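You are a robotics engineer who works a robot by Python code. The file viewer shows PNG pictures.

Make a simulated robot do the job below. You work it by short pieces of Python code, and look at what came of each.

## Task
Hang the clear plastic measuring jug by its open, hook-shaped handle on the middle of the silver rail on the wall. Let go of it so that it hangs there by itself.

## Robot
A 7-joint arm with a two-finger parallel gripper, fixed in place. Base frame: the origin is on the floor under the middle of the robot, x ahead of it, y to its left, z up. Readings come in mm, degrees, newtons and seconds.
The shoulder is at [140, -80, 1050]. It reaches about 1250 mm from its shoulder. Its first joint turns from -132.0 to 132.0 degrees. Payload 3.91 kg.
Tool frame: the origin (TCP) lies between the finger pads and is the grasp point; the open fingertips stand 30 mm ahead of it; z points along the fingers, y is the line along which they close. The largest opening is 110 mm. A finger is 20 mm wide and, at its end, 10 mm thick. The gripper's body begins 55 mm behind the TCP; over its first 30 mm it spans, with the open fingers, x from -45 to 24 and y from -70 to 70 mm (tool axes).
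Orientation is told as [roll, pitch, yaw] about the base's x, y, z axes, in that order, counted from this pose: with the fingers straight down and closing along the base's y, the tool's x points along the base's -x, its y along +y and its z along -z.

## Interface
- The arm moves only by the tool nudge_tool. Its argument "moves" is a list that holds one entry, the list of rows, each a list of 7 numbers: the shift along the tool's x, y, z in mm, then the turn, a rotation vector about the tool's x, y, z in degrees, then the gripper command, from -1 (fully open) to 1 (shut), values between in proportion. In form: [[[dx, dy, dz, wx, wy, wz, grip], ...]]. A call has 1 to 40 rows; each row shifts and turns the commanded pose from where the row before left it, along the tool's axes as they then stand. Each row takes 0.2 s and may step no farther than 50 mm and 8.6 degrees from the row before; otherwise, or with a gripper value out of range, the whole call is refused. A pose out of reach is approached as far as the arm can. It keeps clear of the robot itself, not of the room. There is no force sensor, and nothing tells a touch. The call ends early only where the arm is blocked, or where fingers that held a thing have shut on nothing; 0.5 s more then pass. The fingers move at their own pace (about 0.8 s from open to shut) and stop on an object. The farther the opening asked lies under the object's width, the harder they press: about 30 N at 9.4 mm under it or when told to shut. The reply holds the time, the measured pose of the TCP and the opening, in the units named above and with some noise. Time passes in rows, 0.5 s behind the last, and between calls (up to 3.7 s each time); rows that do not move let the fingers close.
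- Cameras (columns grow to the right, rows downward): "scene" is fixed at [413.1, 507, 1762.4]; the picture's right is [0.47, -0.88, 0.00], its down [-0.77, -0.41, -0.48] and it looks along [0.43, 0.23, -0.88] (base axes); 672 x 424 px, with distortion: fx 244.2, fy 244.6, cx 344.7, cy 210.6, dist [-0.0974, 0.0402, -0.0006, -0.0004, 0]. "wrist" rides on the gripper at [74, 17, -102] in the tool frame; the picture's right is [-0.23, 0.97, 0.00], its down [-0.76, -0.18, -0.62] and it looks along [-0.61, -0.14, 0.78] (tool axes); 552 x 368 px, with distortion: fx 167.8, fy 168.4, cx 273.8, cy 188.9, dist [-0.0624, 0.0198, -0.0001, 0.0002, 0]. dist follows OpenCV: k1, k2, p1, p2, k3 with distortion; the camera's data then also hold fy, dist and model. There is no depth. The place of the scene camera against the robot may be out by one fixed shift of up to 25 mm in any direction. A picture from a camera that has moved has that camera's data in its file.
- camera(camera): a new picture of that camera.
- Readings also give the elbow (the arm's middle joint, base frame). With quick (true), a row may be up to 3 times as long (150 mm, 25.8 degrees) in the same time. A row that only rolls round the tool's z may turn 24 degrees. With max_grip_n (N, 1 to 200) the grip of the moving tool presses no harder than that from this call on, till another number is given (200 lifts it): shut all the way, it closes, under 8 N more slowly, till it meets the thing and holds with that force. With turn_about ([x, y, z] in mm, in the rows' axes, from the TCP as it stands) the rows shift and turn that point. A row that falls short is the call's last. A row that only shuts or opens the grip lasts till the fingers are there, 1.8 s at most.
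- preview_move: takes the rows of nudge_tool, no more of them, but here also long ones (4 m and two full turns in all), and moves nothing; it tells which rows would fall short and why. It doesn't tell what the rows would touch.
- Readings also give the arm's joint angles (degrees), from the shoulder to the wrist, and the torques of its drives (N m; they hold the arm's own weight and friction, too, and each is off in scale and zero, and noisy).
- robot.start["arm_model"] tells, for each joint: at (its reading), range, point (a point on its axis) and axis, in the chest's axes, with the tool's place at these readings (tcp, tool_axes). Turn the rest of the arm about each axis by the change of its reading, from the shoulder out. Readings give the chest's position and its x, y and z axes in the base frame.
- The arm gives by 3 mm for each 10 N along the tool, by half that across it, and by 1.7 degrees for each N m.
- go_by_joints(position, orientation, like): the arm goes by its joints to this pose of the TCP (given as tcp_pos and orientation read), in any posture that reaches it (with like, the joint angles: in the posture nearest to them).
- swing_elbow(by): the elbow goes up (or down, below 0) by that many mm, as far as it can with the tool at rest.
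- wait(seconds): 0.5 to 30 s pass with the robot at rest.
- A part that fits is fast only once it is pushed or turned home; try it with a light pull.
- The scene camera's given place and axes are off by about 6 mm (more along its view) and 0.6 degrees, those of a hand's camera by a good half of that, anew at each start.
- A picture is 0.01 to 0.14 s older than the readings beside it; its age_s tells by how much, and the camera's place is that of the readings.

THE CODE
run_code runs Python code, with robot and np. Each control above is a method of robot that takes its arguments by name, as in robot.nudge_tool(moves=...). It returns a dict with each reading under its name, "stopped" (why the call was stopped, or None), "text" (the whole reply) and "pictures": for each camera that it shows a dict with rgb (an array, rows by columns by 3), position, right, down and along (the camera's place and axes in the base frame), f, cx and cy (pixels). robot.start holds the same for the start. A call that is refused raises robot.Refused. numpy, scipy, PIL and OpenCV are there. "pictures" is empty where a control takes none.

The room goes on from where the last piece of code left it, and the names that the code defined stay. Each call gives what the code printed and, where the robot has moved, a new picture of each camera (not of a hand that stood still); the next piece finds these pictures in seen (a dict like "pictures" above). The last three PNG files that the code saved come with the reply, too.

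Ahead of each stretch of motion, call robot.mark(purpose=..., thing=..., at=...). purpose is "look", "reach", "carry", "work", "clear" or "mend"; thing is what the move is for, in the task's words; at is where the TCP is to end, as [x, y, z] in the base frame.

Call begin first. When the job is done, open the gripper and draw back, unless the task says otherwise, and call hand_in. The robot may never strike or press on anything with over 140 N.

Request:
begin()

```text
The code runs in /workdir/runs/start0.
clock: 0.0
tcp_pos: [286.8, 525.7, 1452.2]
orientation: [0.0, 0.0, -0.1]
finger_gap: 109.9
joint angles: [-75.8, 8.9, 0.6, 76.9, -0.1, 94.1, 76.5]
joint torques: [0.62, -26.46, -1.51, -14.99, 0.1, -0.12, 0.21]
elbow: [170.8, 43.3, 1574.9]
chest position: [139.0, 0.6, 1049.6]
chest axes: [[1.0, -0.0002, 0.0], [0.0002, 1.0, 0.0], [0.0, 0.0, 1.0]]
at 0 s; pictures: scene, wrist
```

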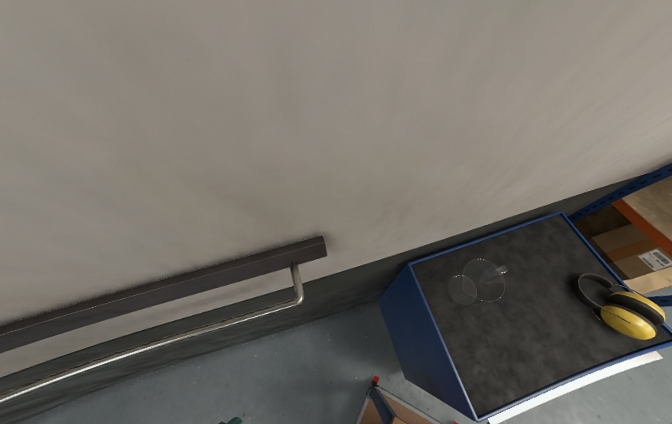

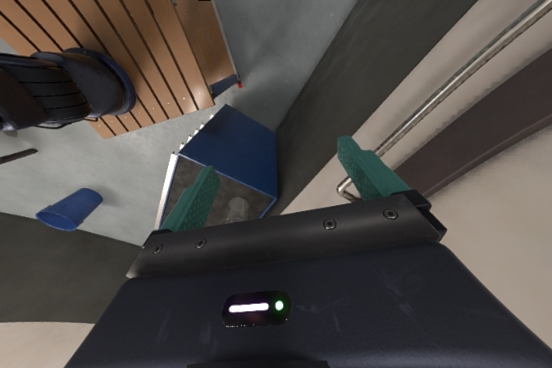

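```python
import cv2, json
from PIL import Image
s=robot.start
print(s.keys())
for k,v in s.items():
    if k not in('pictures','text'): print(k,v)
for n,p in s['pictures'].items():
    print(n,{k:v for k,v in p.items() if k!='rgb'})
sc=s['pictures']['scene']['rgb']; wr=s['pictures']['wrist']['rgb']
def crop(img,x0,y0,x1,y1,z,name):
    c=cv2.resize(np.ascontiguousarray(img[y0:y1,x0:x1]),None,fx=z,fy=z,interpolation=cv2.INTER_CUBIC)
    Image.fromarray(c).save(name)
crop(sc,430,240,530,320,10,'a.png')
crop(sc,0,0,672,424,2,'b.png')
crop(wr,0,0,552,368,2.5,'c.png')
```

```text
dict_keys(['stopped', 'text', 'clock', 'tcp_pos', 'orientation', 'finger_gap', 'joint angles', 'joint torques', 'elbow', 'chest position', 'chest axes', 'pictures', 'arm_model'])
stopped None
clock 0.0
tcp_pos [286.8, 525.7, 1452.2]
orientation [0.0, 0.0, -0.1]
finger_gap 109.9
joint angles [-75.8, 8.9, 0.6, 76.9, -0.1, 94.1, 76.5]
joint torques [0.62, -26.46, -1.51, -14.99, 0.1, -0.12, 0.21]
elbow [170.8, 43.3, 1574.9]
chest position [139.0, 0.6, 1049.6]
chest axes [[1.0, -0.0002, 0.0], [0.0002, 1.0, 0.0], [0.0, 0.0, 1.0]]
arm_model {'at': [-75.83, 8.91, 0.6, 76.93, -0.09, 94.12, 76.46], 'range': [[-129.0, 129.0], [-84.0, 118.0], [-147.0, 147.0], [2.0, 147.0], [-164.0, 164.0], [-115.0, 115.0], [-172.0, 172.0]], 'point': [[0.0, -80.0, -169.8], [0.0, -80.0, 0.2], [6.1, -55.6, 160.5], [30.8, 44.0, 527.6], [67.5, 195.7, 583.6], [147.0, 524.8, 608.2], [147.0, 524.9, 538.2]], 'axis': [[0.0, 0.0, -1.0], [-0.9696, 0.2448, 0.0], [0.0379, 0.1502, 0.9879], [-0.9721, 0.2347, 0.0016], [0.2342, 0.9695, 0.0726], [-0.972, 0.2348, 0.0], [0.0002, 0.0007, -1.0]], 'slides': [False, False, False, False, False, False, False], 'tcp': [147.0, 524.9, 403.2], 'tool_axes': [[-1.0, 0.0006, -0.0002], [0.0006, 1.0, 0.0007], [0.0002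, 0.0007, -1.0]]}
scene {'position': array([ 413.1,  507. , 1762.4]), 'right': array([ 0.467 , -0.8843,  0.    ]), 'down': array([-0.7749, -0.4092, -0.4818]), 'along': array([ 0.426 ,  0.225 , -0.8763]), 'f': 244.2, 'cx': 344.7, 'cy': 210.6, 'fy': 244.6, 'dist': array([-0.0974,  0.0402, -0.0006, -0.0004,  0.    ]), 'model': 'radial', 'age_s': 0.076}
wrist {'position': array([ 213.2,  541. , 1554.3]), 'right': array([0.2287, 0.9735, 0.001 ]), 'down': array([ 0.7618, -0.1796,  0.6224]), 'along': array([ 0.6061, -0.1417, -0.7827]), 'f': 167.8, 'cx': 273.8, 'cy': 188.9, 'fy': 168.4, 'dist': array([-0.0624,  0.0198, -0.0001,  0.0002,  0.    ]), 'model': 'radial', 'age_s': 0.021}
at 0 s; pictures: a.png, b.png, c.png
```

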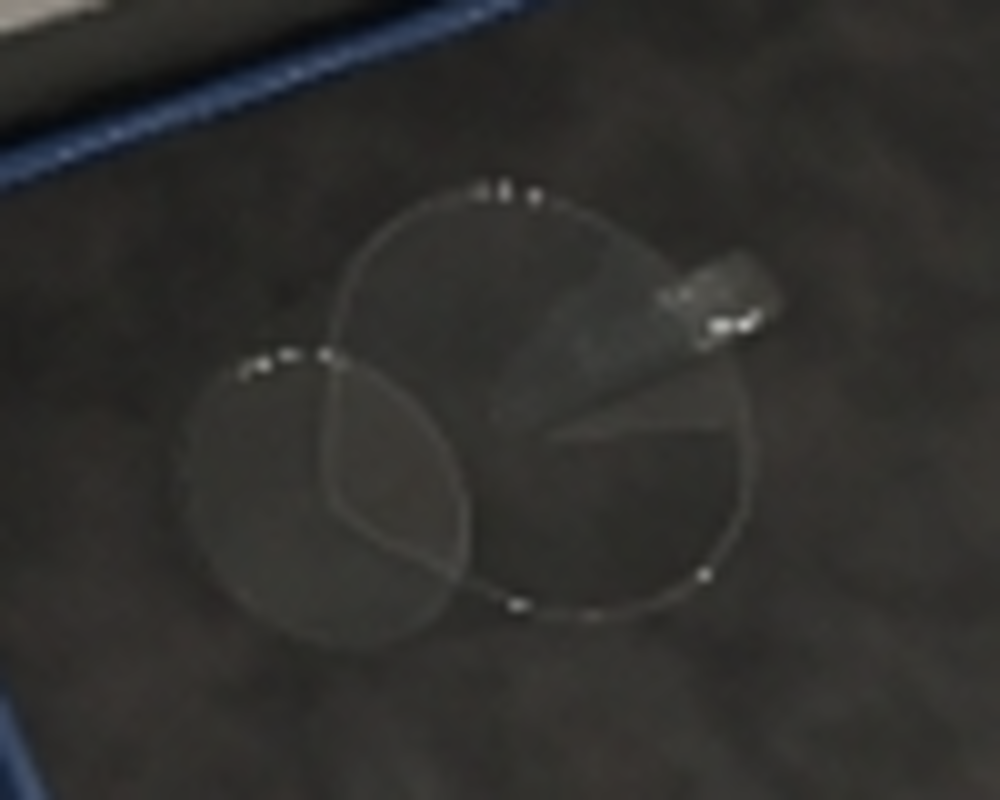

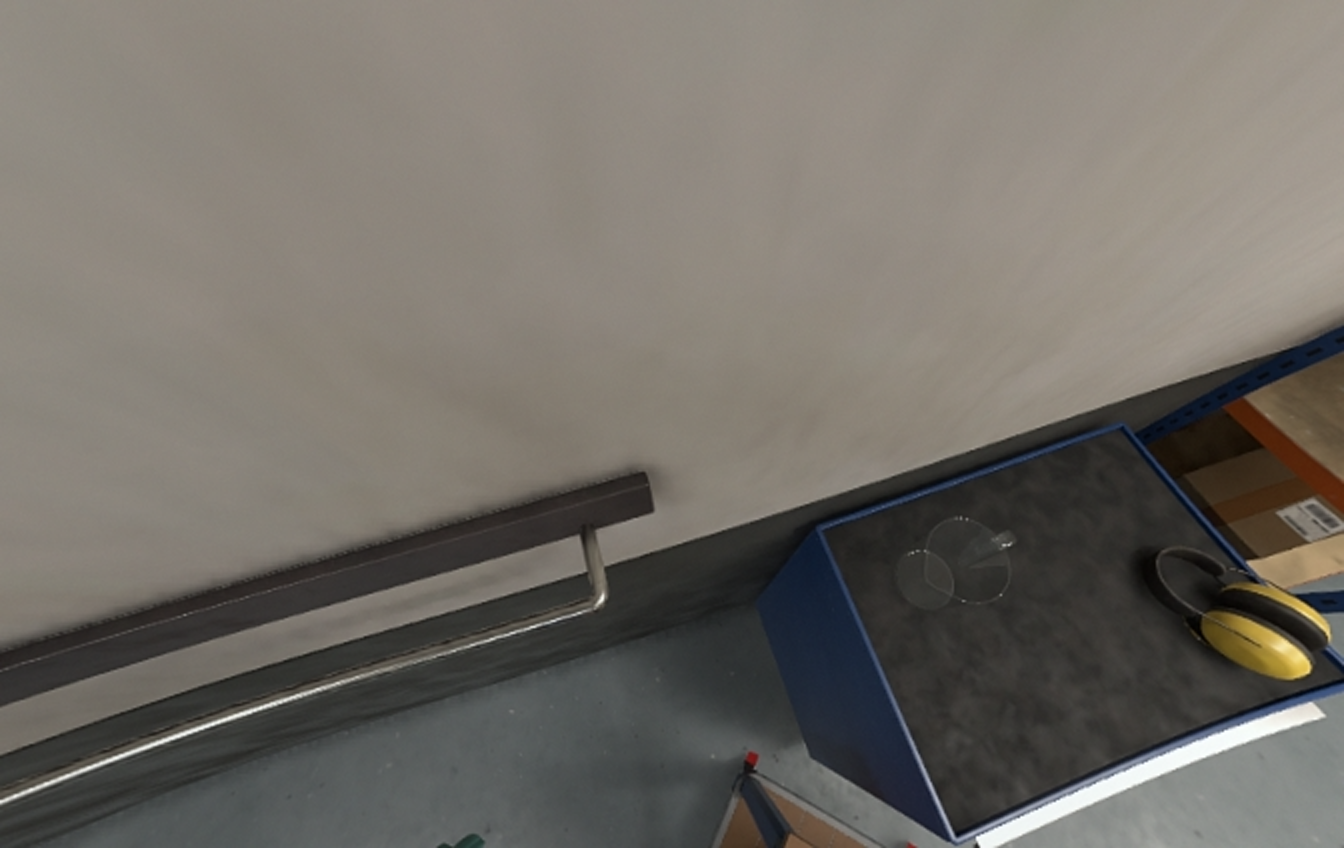

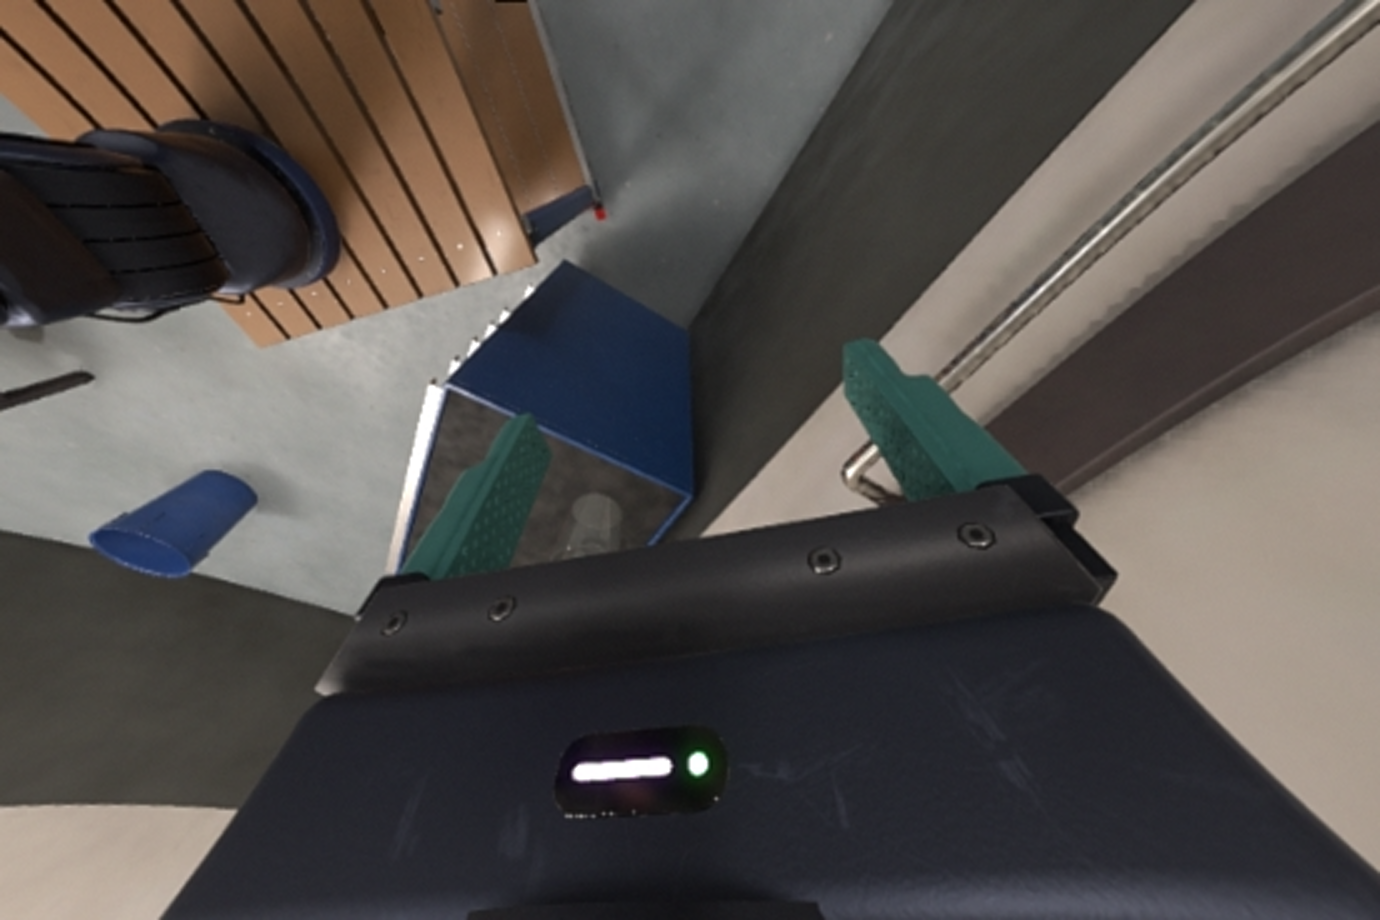

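```python
from scipy.spatial.transform import Rotation as Rot
from scipy.optimize import least_squares
np.set_printoptions(precision=2,suppress=True)
def Kd(p): return np.array([[p['f'],0,p['cx']],[0,p.get('fy',p['f']),p['cy']],[0,0,1.]]),np.array(p['dist'],float)
def Rc(p):
    M=np.array([p['right'],p['down'],p['along']],float).T
    u,_,vt=np.linalg.svd(M); return u@vt
def ray(p,u,v):
    K,d=Kd(p)
    xy=cv2.undistortPointsIter(np.array([[[u,v]]],float),K,d,None,None,(3,100,1e-9))[0,0]
    r=Rc(p)@np.array([xy[0],xy[1],1]); return np.array(p['position'],float),r/np.linalg.norm(r)
def proj(p,P):
    P=np.atleast_2d(np.array(P,float)); K,d=Kd(p)
    q=(P-p['position'])@Rc(p)
    x=q[:,0]/q[:,2];y=q[:,1]/q[:,2];r2=x*x+y*y
    k=1+d[0]*r2+d[1]*r2*r2
    xd=x*k+2*d[2]*x*y+d[3]*(r2+2*x*x); yd=y*k+d[2]*(r2+2*y*y)+2*d[3]*x*y
    return np.c_[K[0,0]*xd+K[0,2],K[1,1]*yd+K[1,2]]
def tri(*rs):
    A=np.zeros((3,3));b=np.zeros(3)
    for o,d in rs:
        M=np.eye(3)-np.outer(d,d);A+=M;b+=M@o
    P=np.linalg.solve(A,b)
    return P,[round(float(np.linalg.norm(np.cross(P-o,d))),1) for o,d in rs]
def onz(p,u,v,z):
    o,d=ray(p,u,v); return o+d*(z-o[2])/d[2]
S0=s['pictures']['scene'];W0=s['pictures']['wrist']
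def uz(x,y,z,x0=0,y0=0): return (x+.5)/z-.5+x0,(y+.5)/z-.5+y0
for n,a,b in [('top back',(820,528),(692,495)),('top front',(955,840),(447,385)),('bot back',(757,602),(689,330)),('bot front',(810,757),(566,260)),('rail corner',(600,603),(848,474)),('jug bottom',(925,580),(597,512)),('red',(751,759),(600,213))]:
    print(n,tri(ray(S0,*uz(*a,2)),ray(W0,*uz(*b,2.5))))
ims=[robot.camera(camera='scene')['pictures']['scene']['rgb'].astype(float) for i in range(12)]
scA=np.mean(ims,0)
ims=[robot.camera(camera='wrist')['pictures']['wrist']['rgb'].astype(float) for i in range(8)]
wrA=np.mean(ims,0)
def crop(img,x0,y0,x1,y1,z,name,lo=None,hi=None):
    c=cv2.resize(np.ascontiguousarray(img[y0:y1,x0:x1]).astype(np.float32),None,fx=z,fy=z,interpolation=cv2.INTER_CUBIC)
    if lo is not None: c=(c-lo)/(hi-lo)*255
    c=np.clip(c,0,255).astype(np.uint8)
    if name: Image.fromarray(c).save(name)
    return c
crop(scA,430,240,530,320,10,'a.png',25,100)
crop(wrA,200,175,290,235,12,'b.png',30,160)
crop(scA,260,220,350,320,9,'c.png')
```

```text
top back (array([724.2 , 428.63, 963.41]), [5.8, 5.8])
top front (array([408.75, 115.  , 974.48]), [2.9, 2.9])
bot back (array([742.12, 427.46,  37.49]), [4.7, 4.7])
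bot front (array([400.86, 114.68, 138.26]), [1.5, 1.5])
rail corner (array([ 432.81,  612.38, 1308.03]), [3.9, 3.9])
jug bottom (array([719.03, 243.35, 970.14]), [4.4, 4.4])
red (array([312.7 , 243.8 ,  32.32]), [1.4, 1.4])
at 0 s; pictures: a.png, b.png, c.png
```

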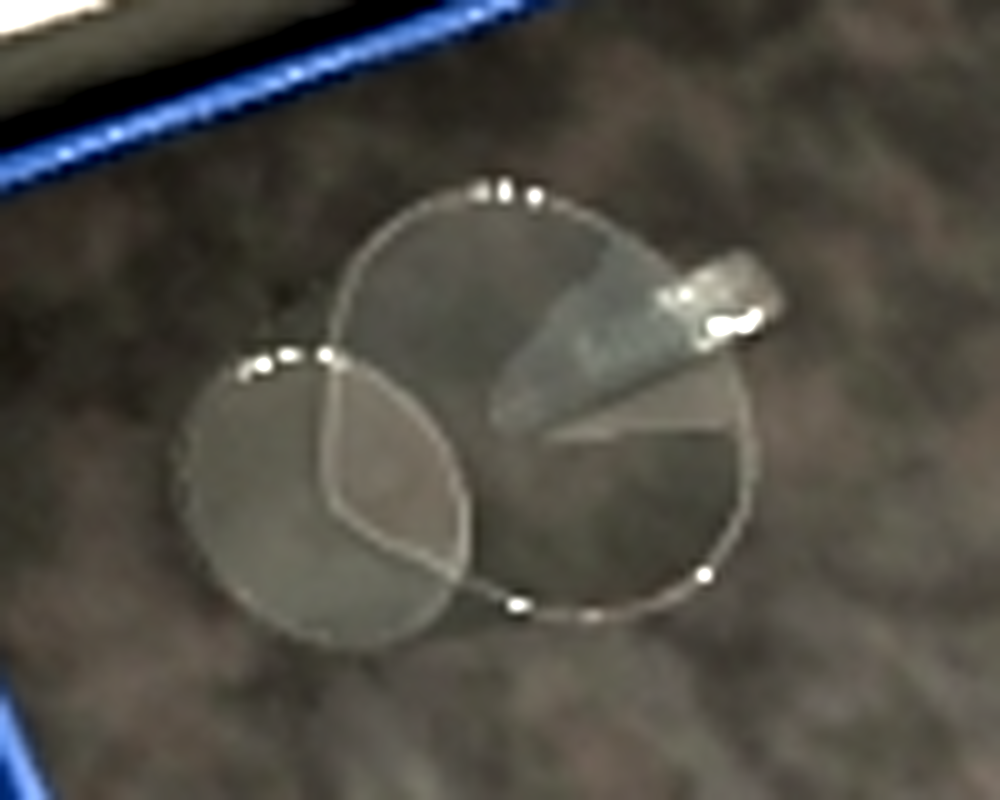

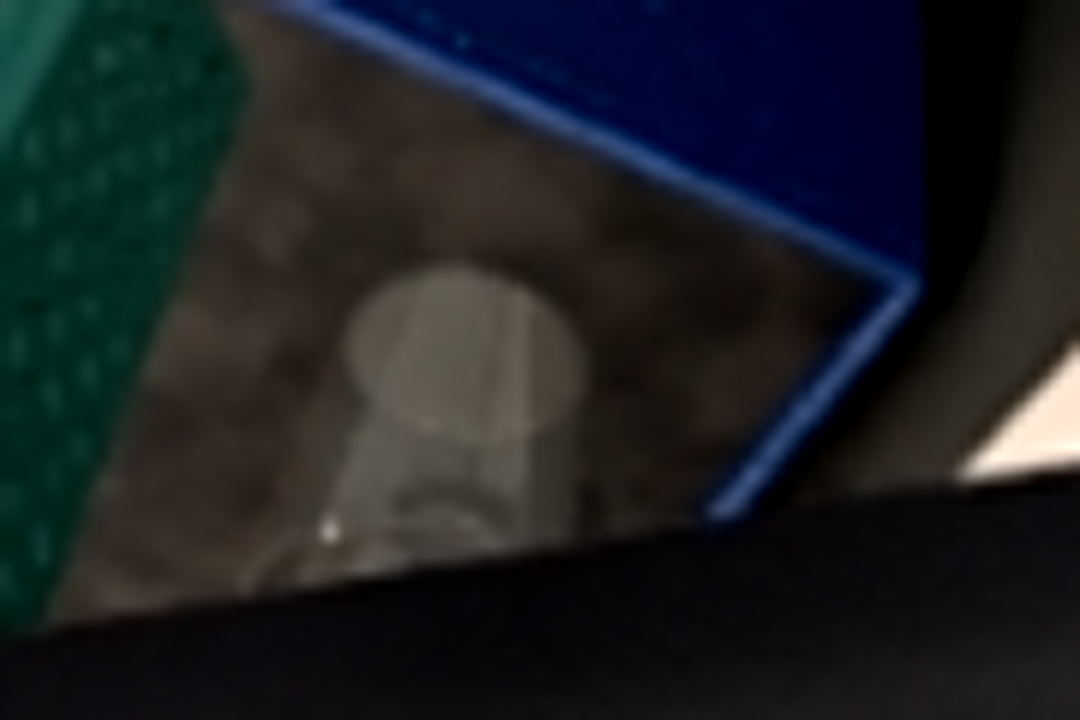

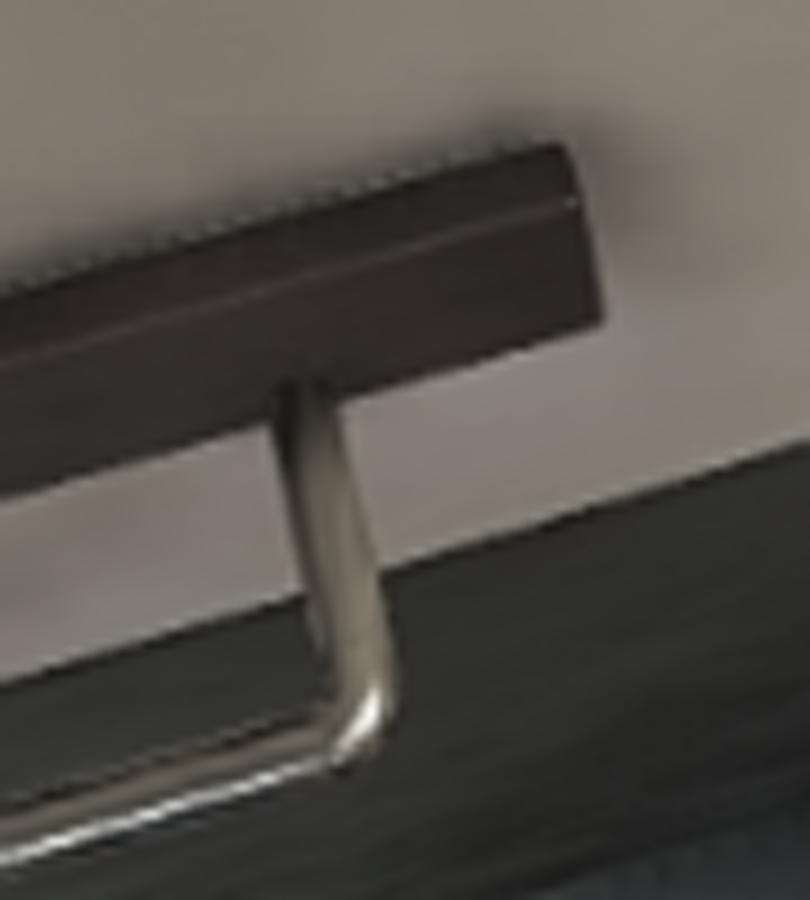

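```python
bot=[(180,480),(200,410),(245,372),(290,354),(330,356),(400,395),(450,460),(468,530),(455,585),(410,632),(350,648),(280,635),(220,590),(190,535)]
rim=[(350,275),(400,218),(480,190),(535,197),(600,222),(665,272),(738,365),(755,440),(745,510),(705,574),(650,607),(590,615),(517,604)]
def circ(P):
    A=np.c_[2*P[:,:2],np.ones(len(P))];x=np.linalg.lstsq(A,(P[:,:2]**2).sum(1),rcond=None)[0]
    r=np.sqrt(x[2]+x[0]**2+x[1]**2);return x[:2],r,np.std(np.linalg.norm(P[:,:2]-x[:2],axis=1))
print(circ(np.array([onz(S0,*uz(*q,10,430,240),968) for q in bot])))
for z in range(1080,1160,10):
    print(z,circ(np.array([onz(S0,*uz(*q,10,430,240),z) for q in rim])), onz(S0,*uz(330,503,10,430,240),z),onz(S0,*uz(765,275,10,430,240),z))
for q in [(0,801),(200,727),(400,662),(590,604)]:
    print(onz(S0,*uz(*q,2),1308))
for q in [(1370,5),(1130,212),(950,378),(850,470)]:
    print(onz(W0,*uz(*q,2.5),1308))
print(onz(S0,*uz(300,390,9,260,220),1308))
print('cab',[onz(S0,*uz(*q,2),970) for q in [(820,528),(1122,425),(955,840),(1343,690),(1160,570),(1250,640)]])
```

```text
(array([719.02, 239.65]), np.float64(47.0646592637478), np.float64(0.7543212661204167))
1080 (array([732.73, 227.49]), np.float64(60.587940139305594), np.float64(0.7479332945127457)) [ 675.82  275.31 1080.  ] [ 798.96  174.67 1080.  ]
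1090 (array([728.05, 231.59]), np.float64(59.70007466247241), np.float64(0.7369729590126608)) [ 671.97  278.7  1090.  ] [ 793.3   179.54 1090.  ]
1100 (array([723.36, 235.68]), np.float64(58.812209185640675), np.float64(0.7260126235126282)) [ 668.12  282.1  1100.  ] [ 787.65  184.41 1100.  ]
1110 (array([718.68, 239.78]), np.float64(57.924343708812536), np.float64(0.7150522880125898)) [ 664.27  285.49 1110.  ] [ 781.99  189.28 1110.  ]
1120 (array([713.99, 243.88]), np.float64(57.036478231976034), np.float64(0.7040919525125439)) [ 660.42  288.89 1120.  ] [ 776.34  194.15 1120.  ]
1130 (array([709.31, 247.97]), np.float64(56.148612755147624), np.float64(0.693131617012501)) [ 656.57  292.28 1130.  ] [ 770.68  199.02 1130.  ]
1140 (array([704.63, 252.07]), np.float64(55.26074727831024), np.float64(0.6821712815124358)) [ 652.72  295.68 1140.  ] [ 765.03  203.89 1140.  ]
1150 (array([699.94, 256.16]), np.float64(54.372881801480986), np.float64(0.6712109460124032)) [ 648.87  299.07 1150.  ] [ 759.38  208.76 1150.  ]
[ 113.92  924.31 1308.  ]
[ 192.15  846.19 1308.  ]
[ 306.38  734.98 1308.  ]
[ 428.12  615.88 1308.  ]
[ 238.52  810.38 1308.  ]
[ 288.87  760.86 1308.  ]
[ 366.89  681.9  1308.  ]
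[ 429.6   617.84 1308.  ]
[ 486.77  658.1  1308.  ]
cab [array([720.84, 423.6 , 970.  ]), array([1185.27,  -39.2 ,  970.  ]), array([407.22, 109.92, 970.  ]), array([ 847.85, -332.46,  970.  ]), array([ 915.21, -117.41,  970.  ]), array([ 862.32, -238.17,  970.  ])]
at 0 s; pictures: none, as the robot has not moved
```

```python
from scipy.spatial.transform import RotationSpline, Slerp
from scipy.interpolate import CubicSpline, PchipInterpolator
R0=np.diag([-1.,1,-1])
def Rori(o): return Rot.from_euler('xyz',o,degrees=True).as_matrix()@R0
def oriR(R): return Rot.from_matrix(R@R0).as_euler('xyz',degrees=True)
def rot(ax,deg): ax=np.array(ax,float); return Rot.from_rotvec(ax/np.linalg.norm(ax)*np.radians(deg)).as_matrix()
cmdP=np.array(s['tcp_pos'],float);cmdR=Rori(s['orientation']);cmdG=-1
camT=cmdR.T@(W0['position']-cmdP); camR=cmdR.T@Rc(W0)
print(camT,camR.T)
def wcam(P,R):
    p=dict(W0);M=R@camR
    p.update(position=P+R@camT,right=M[:,0],down=M[:,1],along=M[:,2]);return p
def rows_from(poses,P=None,R=None):
    P=cmdP.copy() if P is None else P;R=cmdR.copy() if R is None else R;rows=[]
    for p,r,g in poses:
        rows.append([*map(float,R.T@(p-P)),*map(float,Rot.from_matrix(R.T@r).as_rotvec(degrees=True)),float(g)]);P,R=p,r
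    return rows
def resample(fn,vmax=40,wmax=7,ramp=2.5,N=600):
    us=np.linspace(0,1,N);ps=[fn(u) for u in us]
    c=[0]
    for a,b in zip(ps,ps[1:]):
        c.append(c[-1]+max(np.linalg.norm(b[0]-a[0])/vmax,np.degrees(Rot.from_matrix(a[1].T@b[1]).magnitude())/wmax)+1e-9)
    L=c[-1]
    n=2
    while True:
        k=np.arange(n)+.5;v=np.minimum(1,np.minimum(k,n-k)/ramp)
        if v.sum()>=L:break
        n+=1
    return [fn(u) for u in np.interp(np.cumsum(v)/v.sum()*L,c,us)]
def bez(pts,u):
    pts=[np.array(p,float) for p in pts]
    while len(pts)>1: pts=[a*(1-u)+b*u for a,b in zip(pts,pts[1:])]
    return pts[0]
def path(ctrl,R1,g1=None,**kw):
    P0,Ra,g0=cmdP.copy(),cmdR.copy(),cmdG
    g1=g0 if g1 is None else g1
    rv=Rot.from_matrix(Ra.T@R1).as_rotvec()
    return resample(lambda u:(bez([P0]+list(ctrl),u),Ra@Rot.from_rotvec(rv*u).as_matrix(),g0+(g1-g0)*u),**kw)
def go(poses,**kw):
    global cmdP,cmdR,cmdG,last
    last=robot.nudge_tool(moves=[rows_from(poses)],**kw)
    cmdP,cmdR,cmdG=poses[-1]
    print(last['text']);print('cmd',cmdP,oriR(cmdR),'stopped',last['stopped'])
    return last
def snap(cam,n=8):
    ps=[robot.camera(camera=cam)['pictures'][cam] for i in range(n)]
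    p=dict(ps[-1]);p['rgb']=np.mean([q['rgb'].astype(float) for q in ps],0)
    for k in('position','right','down','along'): p[k]=np.mean([q[k] for q in ps],0)
    return p
def draw(p,curves,box,z,name,lo=None,hi=None,dots=False):
    c=crop(p['rgb'],*box,z,None,lo,hi).copy()
    for cv in curves:
        uv=(proj(p,cv)-box[:2]+.5)*z-.5
        if dots or len(uv)==1:
            for q in uv: cv2.circle(c,tuple(int(round(x)) for x in np.clip(q,-9999,9999)),2,(255,0,0),-1)
        else: cv2.polylines(c,[np.round(np.clip(uv,-9999,9999)).astype(np.int32)],False,(255,0,0),1)
    if name: Image.fromarray(c).save(name)
    return c
th=np.linspace(0,2*np.pi,49)
h=np.array([np.cos(np.radians(-39)),np.sin(np.radians(-39)),0]);Z=np.array([0,0,1.]);C=np.array([719,240,968.])
ring=lambda c,r:c+r*np.c_[np.cos(th),np.sin(th),0*th]
model=[ring(C,47),ring(C+142*Z,58),np.array([C+57*h+130*Z,C+90*h+130*Z,C+90*h+30*Z])]
out=[]
for P,o in [((590,150,1220),(0,0,-25)),((610,150,1190),(-4,0,-30)),((570,170,1200),(0,0,-15)),((640,160,1180),(-4,0,-35))]:
    out.append(draw(wcam(np.array(P,float),Rori(o)),model,(150,30,500,260),2,None))
Image.fromarray(np.vstack([np.hstack(out[:2]),np.hstack(out[2:])])).save('a.png')
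```

```text
[  73.63   15.17 -102.1 ] [[-0.23  0.97 -0.  ]
 [-0.76 -0.18 -0.62]
 [-0.61 -0.14  0.78]]
at 0 s; pictures: a.png
```

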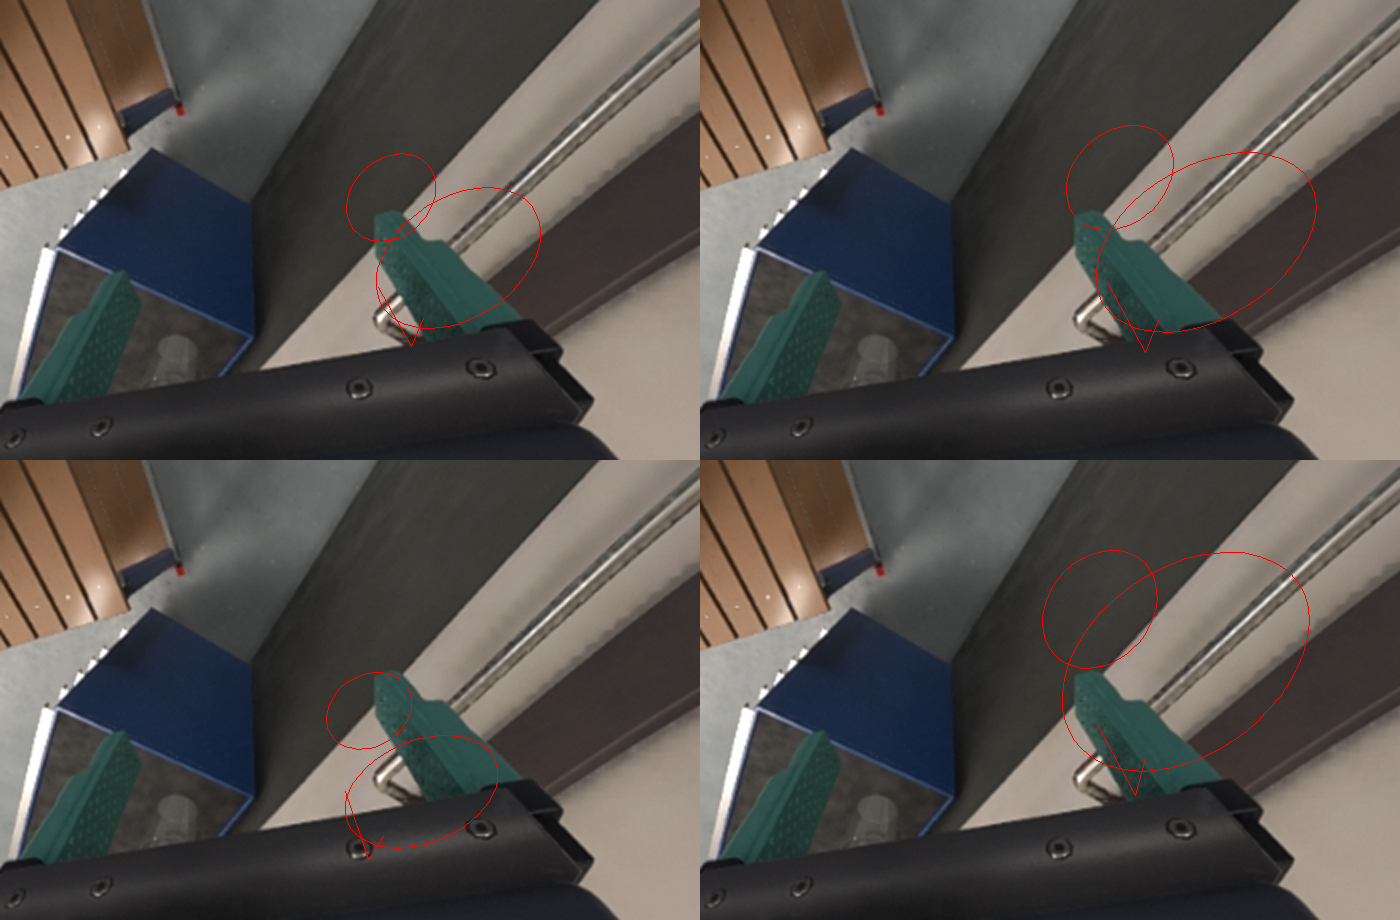

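```python
nW=np.array([1,1,0])/2**.5;tW=np.array([-1,1,0])/2**.5
def graspR(h,tilt=4.4):
    m=np.cross(Z,h);z=-Z*np.cos(np.radians(tilt))+m*np.sin(np.radians(tilt))
    return np.c_[h,np.cross(z,h),z]
Rg=graspR(h);m=np.cross(Z,h);Pg=C+130*Z-56*m
print(Pg,oriR(Rg))
hook=C+70*h+115*Z;hookT=Rg.T@(hook-Pg)
railM=739*nW+400*tW+1308*Z
Ru=rot(Z,84)@Rg
poses=[(Pg+80*Z,Rg,0),(Pg,Rg,0),(Pg+250*Z-60*nW,rot(Z,20)@Rg,0),(railM+150*Z-Ru@hookT,Ru,0),(railM-Ru@hookT,Ru,0)]
for a in (25,50):
    Rt=rot(tW,-a)@Ru;poses.append((railM-Rt@hookT,Rt,0));print(Rt[:,2])
poses.append((poses[-1][0]-100*Rt[:,2],Rt,0))
r=robot.preview_move(moves=[rows_from(poses)]);print(r)
out=[]
for P,o in [((590,230,1250),(0,0,110)),((620,170,1200),(0,0,125)),((650,160,1180),(0,0,135)),(Pg,oriR(Rg))]:
    out.append(draw(wcam(np.array(P,float),Rori(o)),model,(0,0,400,260),1.7,None))
Image.fromarray(np.vstack([np.hstack(out[:2]),np.hstack(out[2:])])).save('a.png')
```

```text
[ 683.76  196.48 1098.  ] [ -4.4  -0.  141. ]
[ 0.24  0.35 -0.9 ]
[ 0.49  0.59 -0.64]
{'stopped': None, 'text': 'every row is in reach', 'every row is in reach': '', 'pictures': {}}
at 0 s; pictures: scene, wrist, a.png
```

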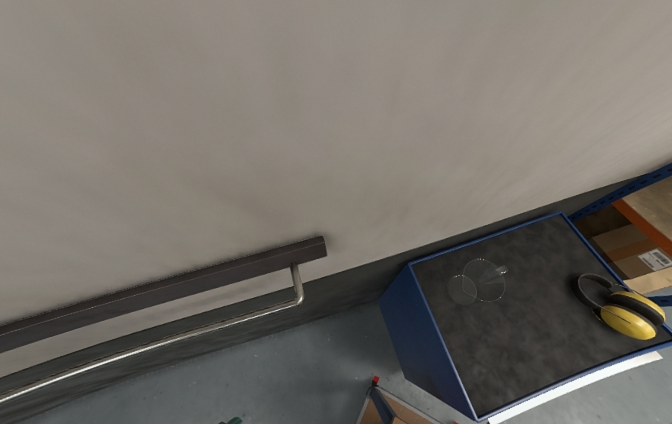

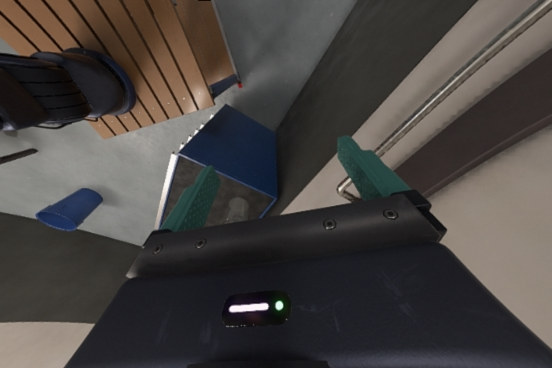

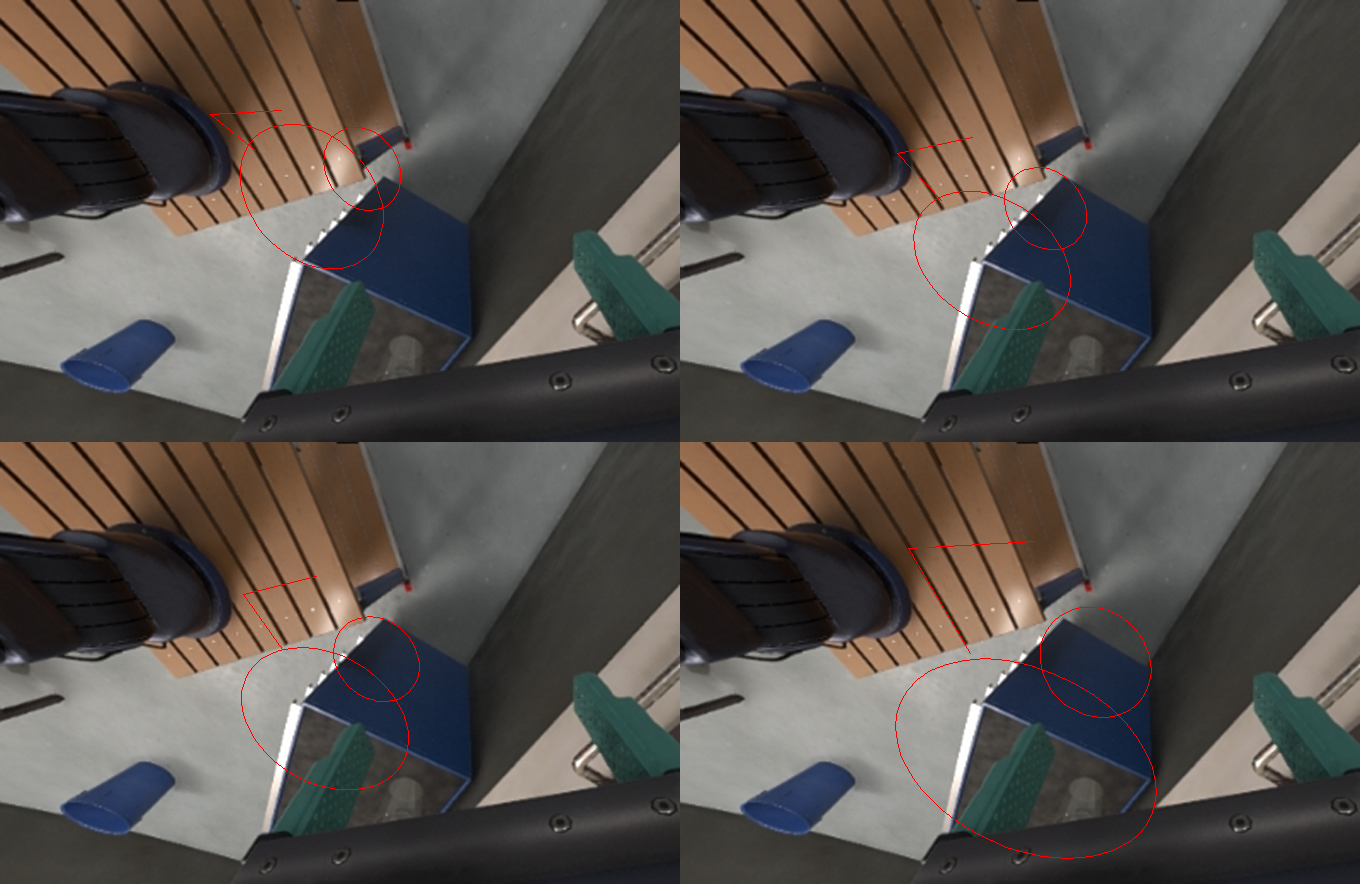

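```python
robot.mark(purpose='reach',thing='clear plastic measuring jug',at=[float(x) for x in Pg])
ps=path([(480,280,1300),(640,175,1195)],Rori([-4,0,133]),0.15,vmax=45,wmax=8.4,ramp=2)
print(len(ps),robot.preview_move(moves=[rows_from(ps)])['text'])
r1=go(ps)
W1=snap('wrist');S1=snap('scene')
crop(W1['rgb'],90,40,290,220,6,'a.png',10,170)
draw(W1,model,(0,0,552,368),2.5,'b.png');
```

```text
18 every row is in reach
clock: 4.2
tcp_pos: [642.5, 173.7, 1195.6]
orientation: [-4.1, -0.1, 133.2]
finger_gap: 48.2
joint angles: [-46.2, 4.3, -20.9, 112.8, 3.3, 59.3, -109.2]
joint torques: [0.45, -20.87, -2.01, -14.06, 0.05, -0.3, 0.21]
elbow: [207.9, -31.6, 1586.7]
joints allow a turn about the tool's z of: [280.0, -60.0]
chest position: [139.0, 0.6, 1049.6]
chest axes: [[1.0, -0.0002, 0.0], [0.0002, 1.0, 0.0], [0.0, 0.0, 1.0]]
cmd [ 640.  175. 1195.] [ -4.   0. 133.] stopped None
at 4 s; pictures: scene, wrist, a.png, b.png
```

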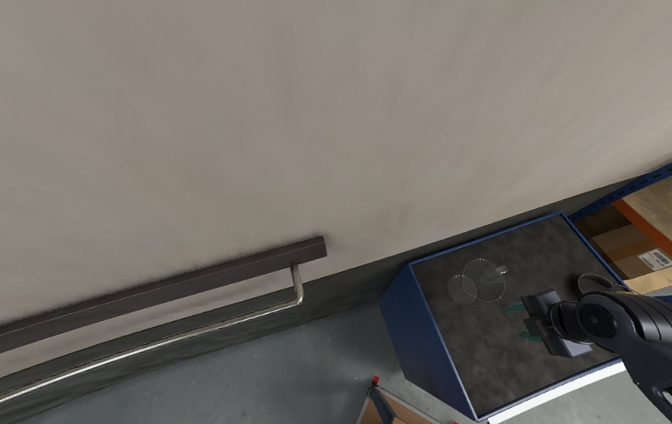

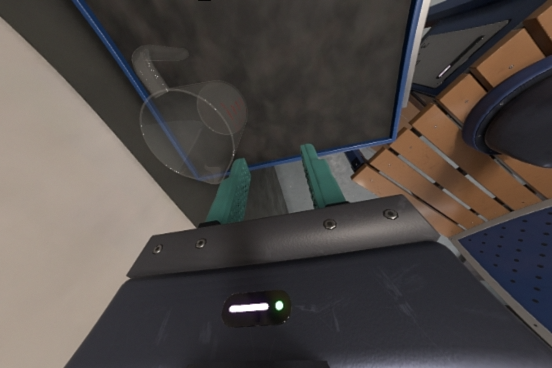

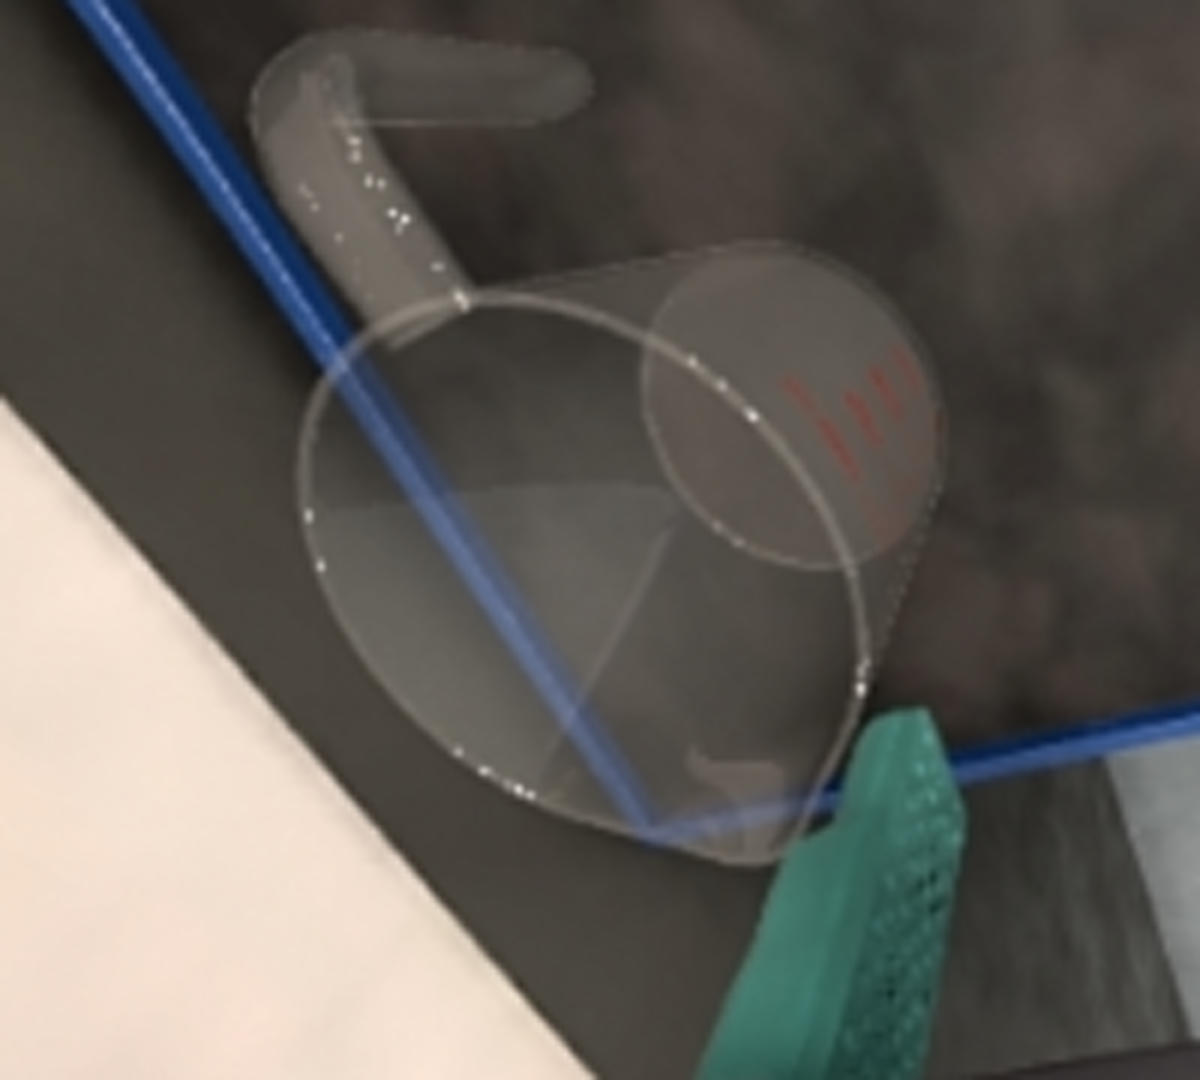

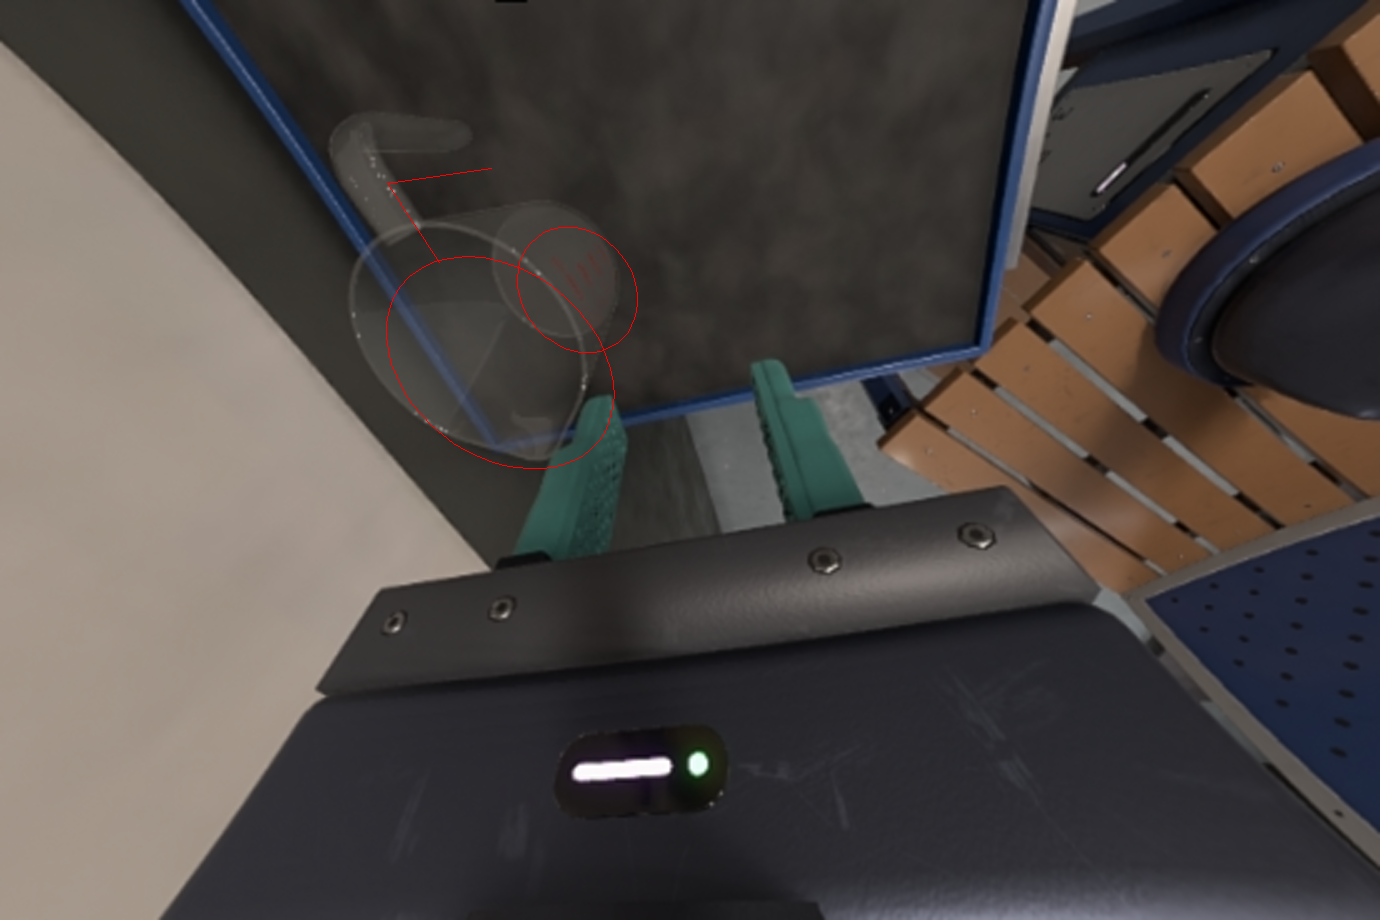

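```python
S0=dict(S0);S0['rgb']=scA;W0=dict(W0);W0['rgb']=wrA
def tiles(items,name,hw=12,z=12,cols=5):
    out=[]
    for p,u,v in items:
        im=np.pad(p['rgb'],((hw,hw),(hw,hw),(0,0)))
        sub=im[v:v+2*hw+1,u:u+2*hw+1];hi=np.percentile(sub,99.5)
        c=crop(sub,0,0,2*hw+1,2*hw+1,z,None,0,hi).copy();k=c.shape[0]//2
        for d in range(-10,11,5):
            for e in range(-10,11,5): cv2.circle(c,(k+d*z,k+e*z),1 if d or e else 3,(255,255,0),-1)
        cv2.putText(c,f'{u},{v}',(3,14),0,.5,(255,0,0),1);out.append(c)
    while len(out)%cols: out.append(out[0]*0)
    Image.fromarray(np.vstack([np.hstack(out[i:i+cols]) for i in range(0,len(out),cols)])).save(name)
tiles([(S0,410,264),(W0,276,198),(W1,199,179),(S0,478,419),(W0,178,154),(W1,394,141),(S0,375,379),(W0,240,85),(S0,300,301),(W0,339,189)],'a.png')
crop(S1['rgb'],495,280,595,365,11,'b.png',0,130)
Image.fromarray(np.vstack([crop(W1['rgb'],150,125,410,235,5,None,0,160),crop(W0['rgb'],150,125,410,235,5,None,0,160)])).save('c.png')
print({k:W1[k] for k in('position','right','down','along')})
c=robot.camera(camera='wrist');print(c['text'],c.keys())
```

```text
{'position': array([ 674.7,  102.1, 1295.7]), 'right': array([-0.86, -0.5 , -0.07]), 'down': array([-0.42,  0.65,  0.63]), 'along': array([-0.27,  0.58, -0.77])}
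taken dict_keys(['stopped', 'text', 'taken', 'pictures'])
at 4 s; pictures: a.png, b.png, c.png
```

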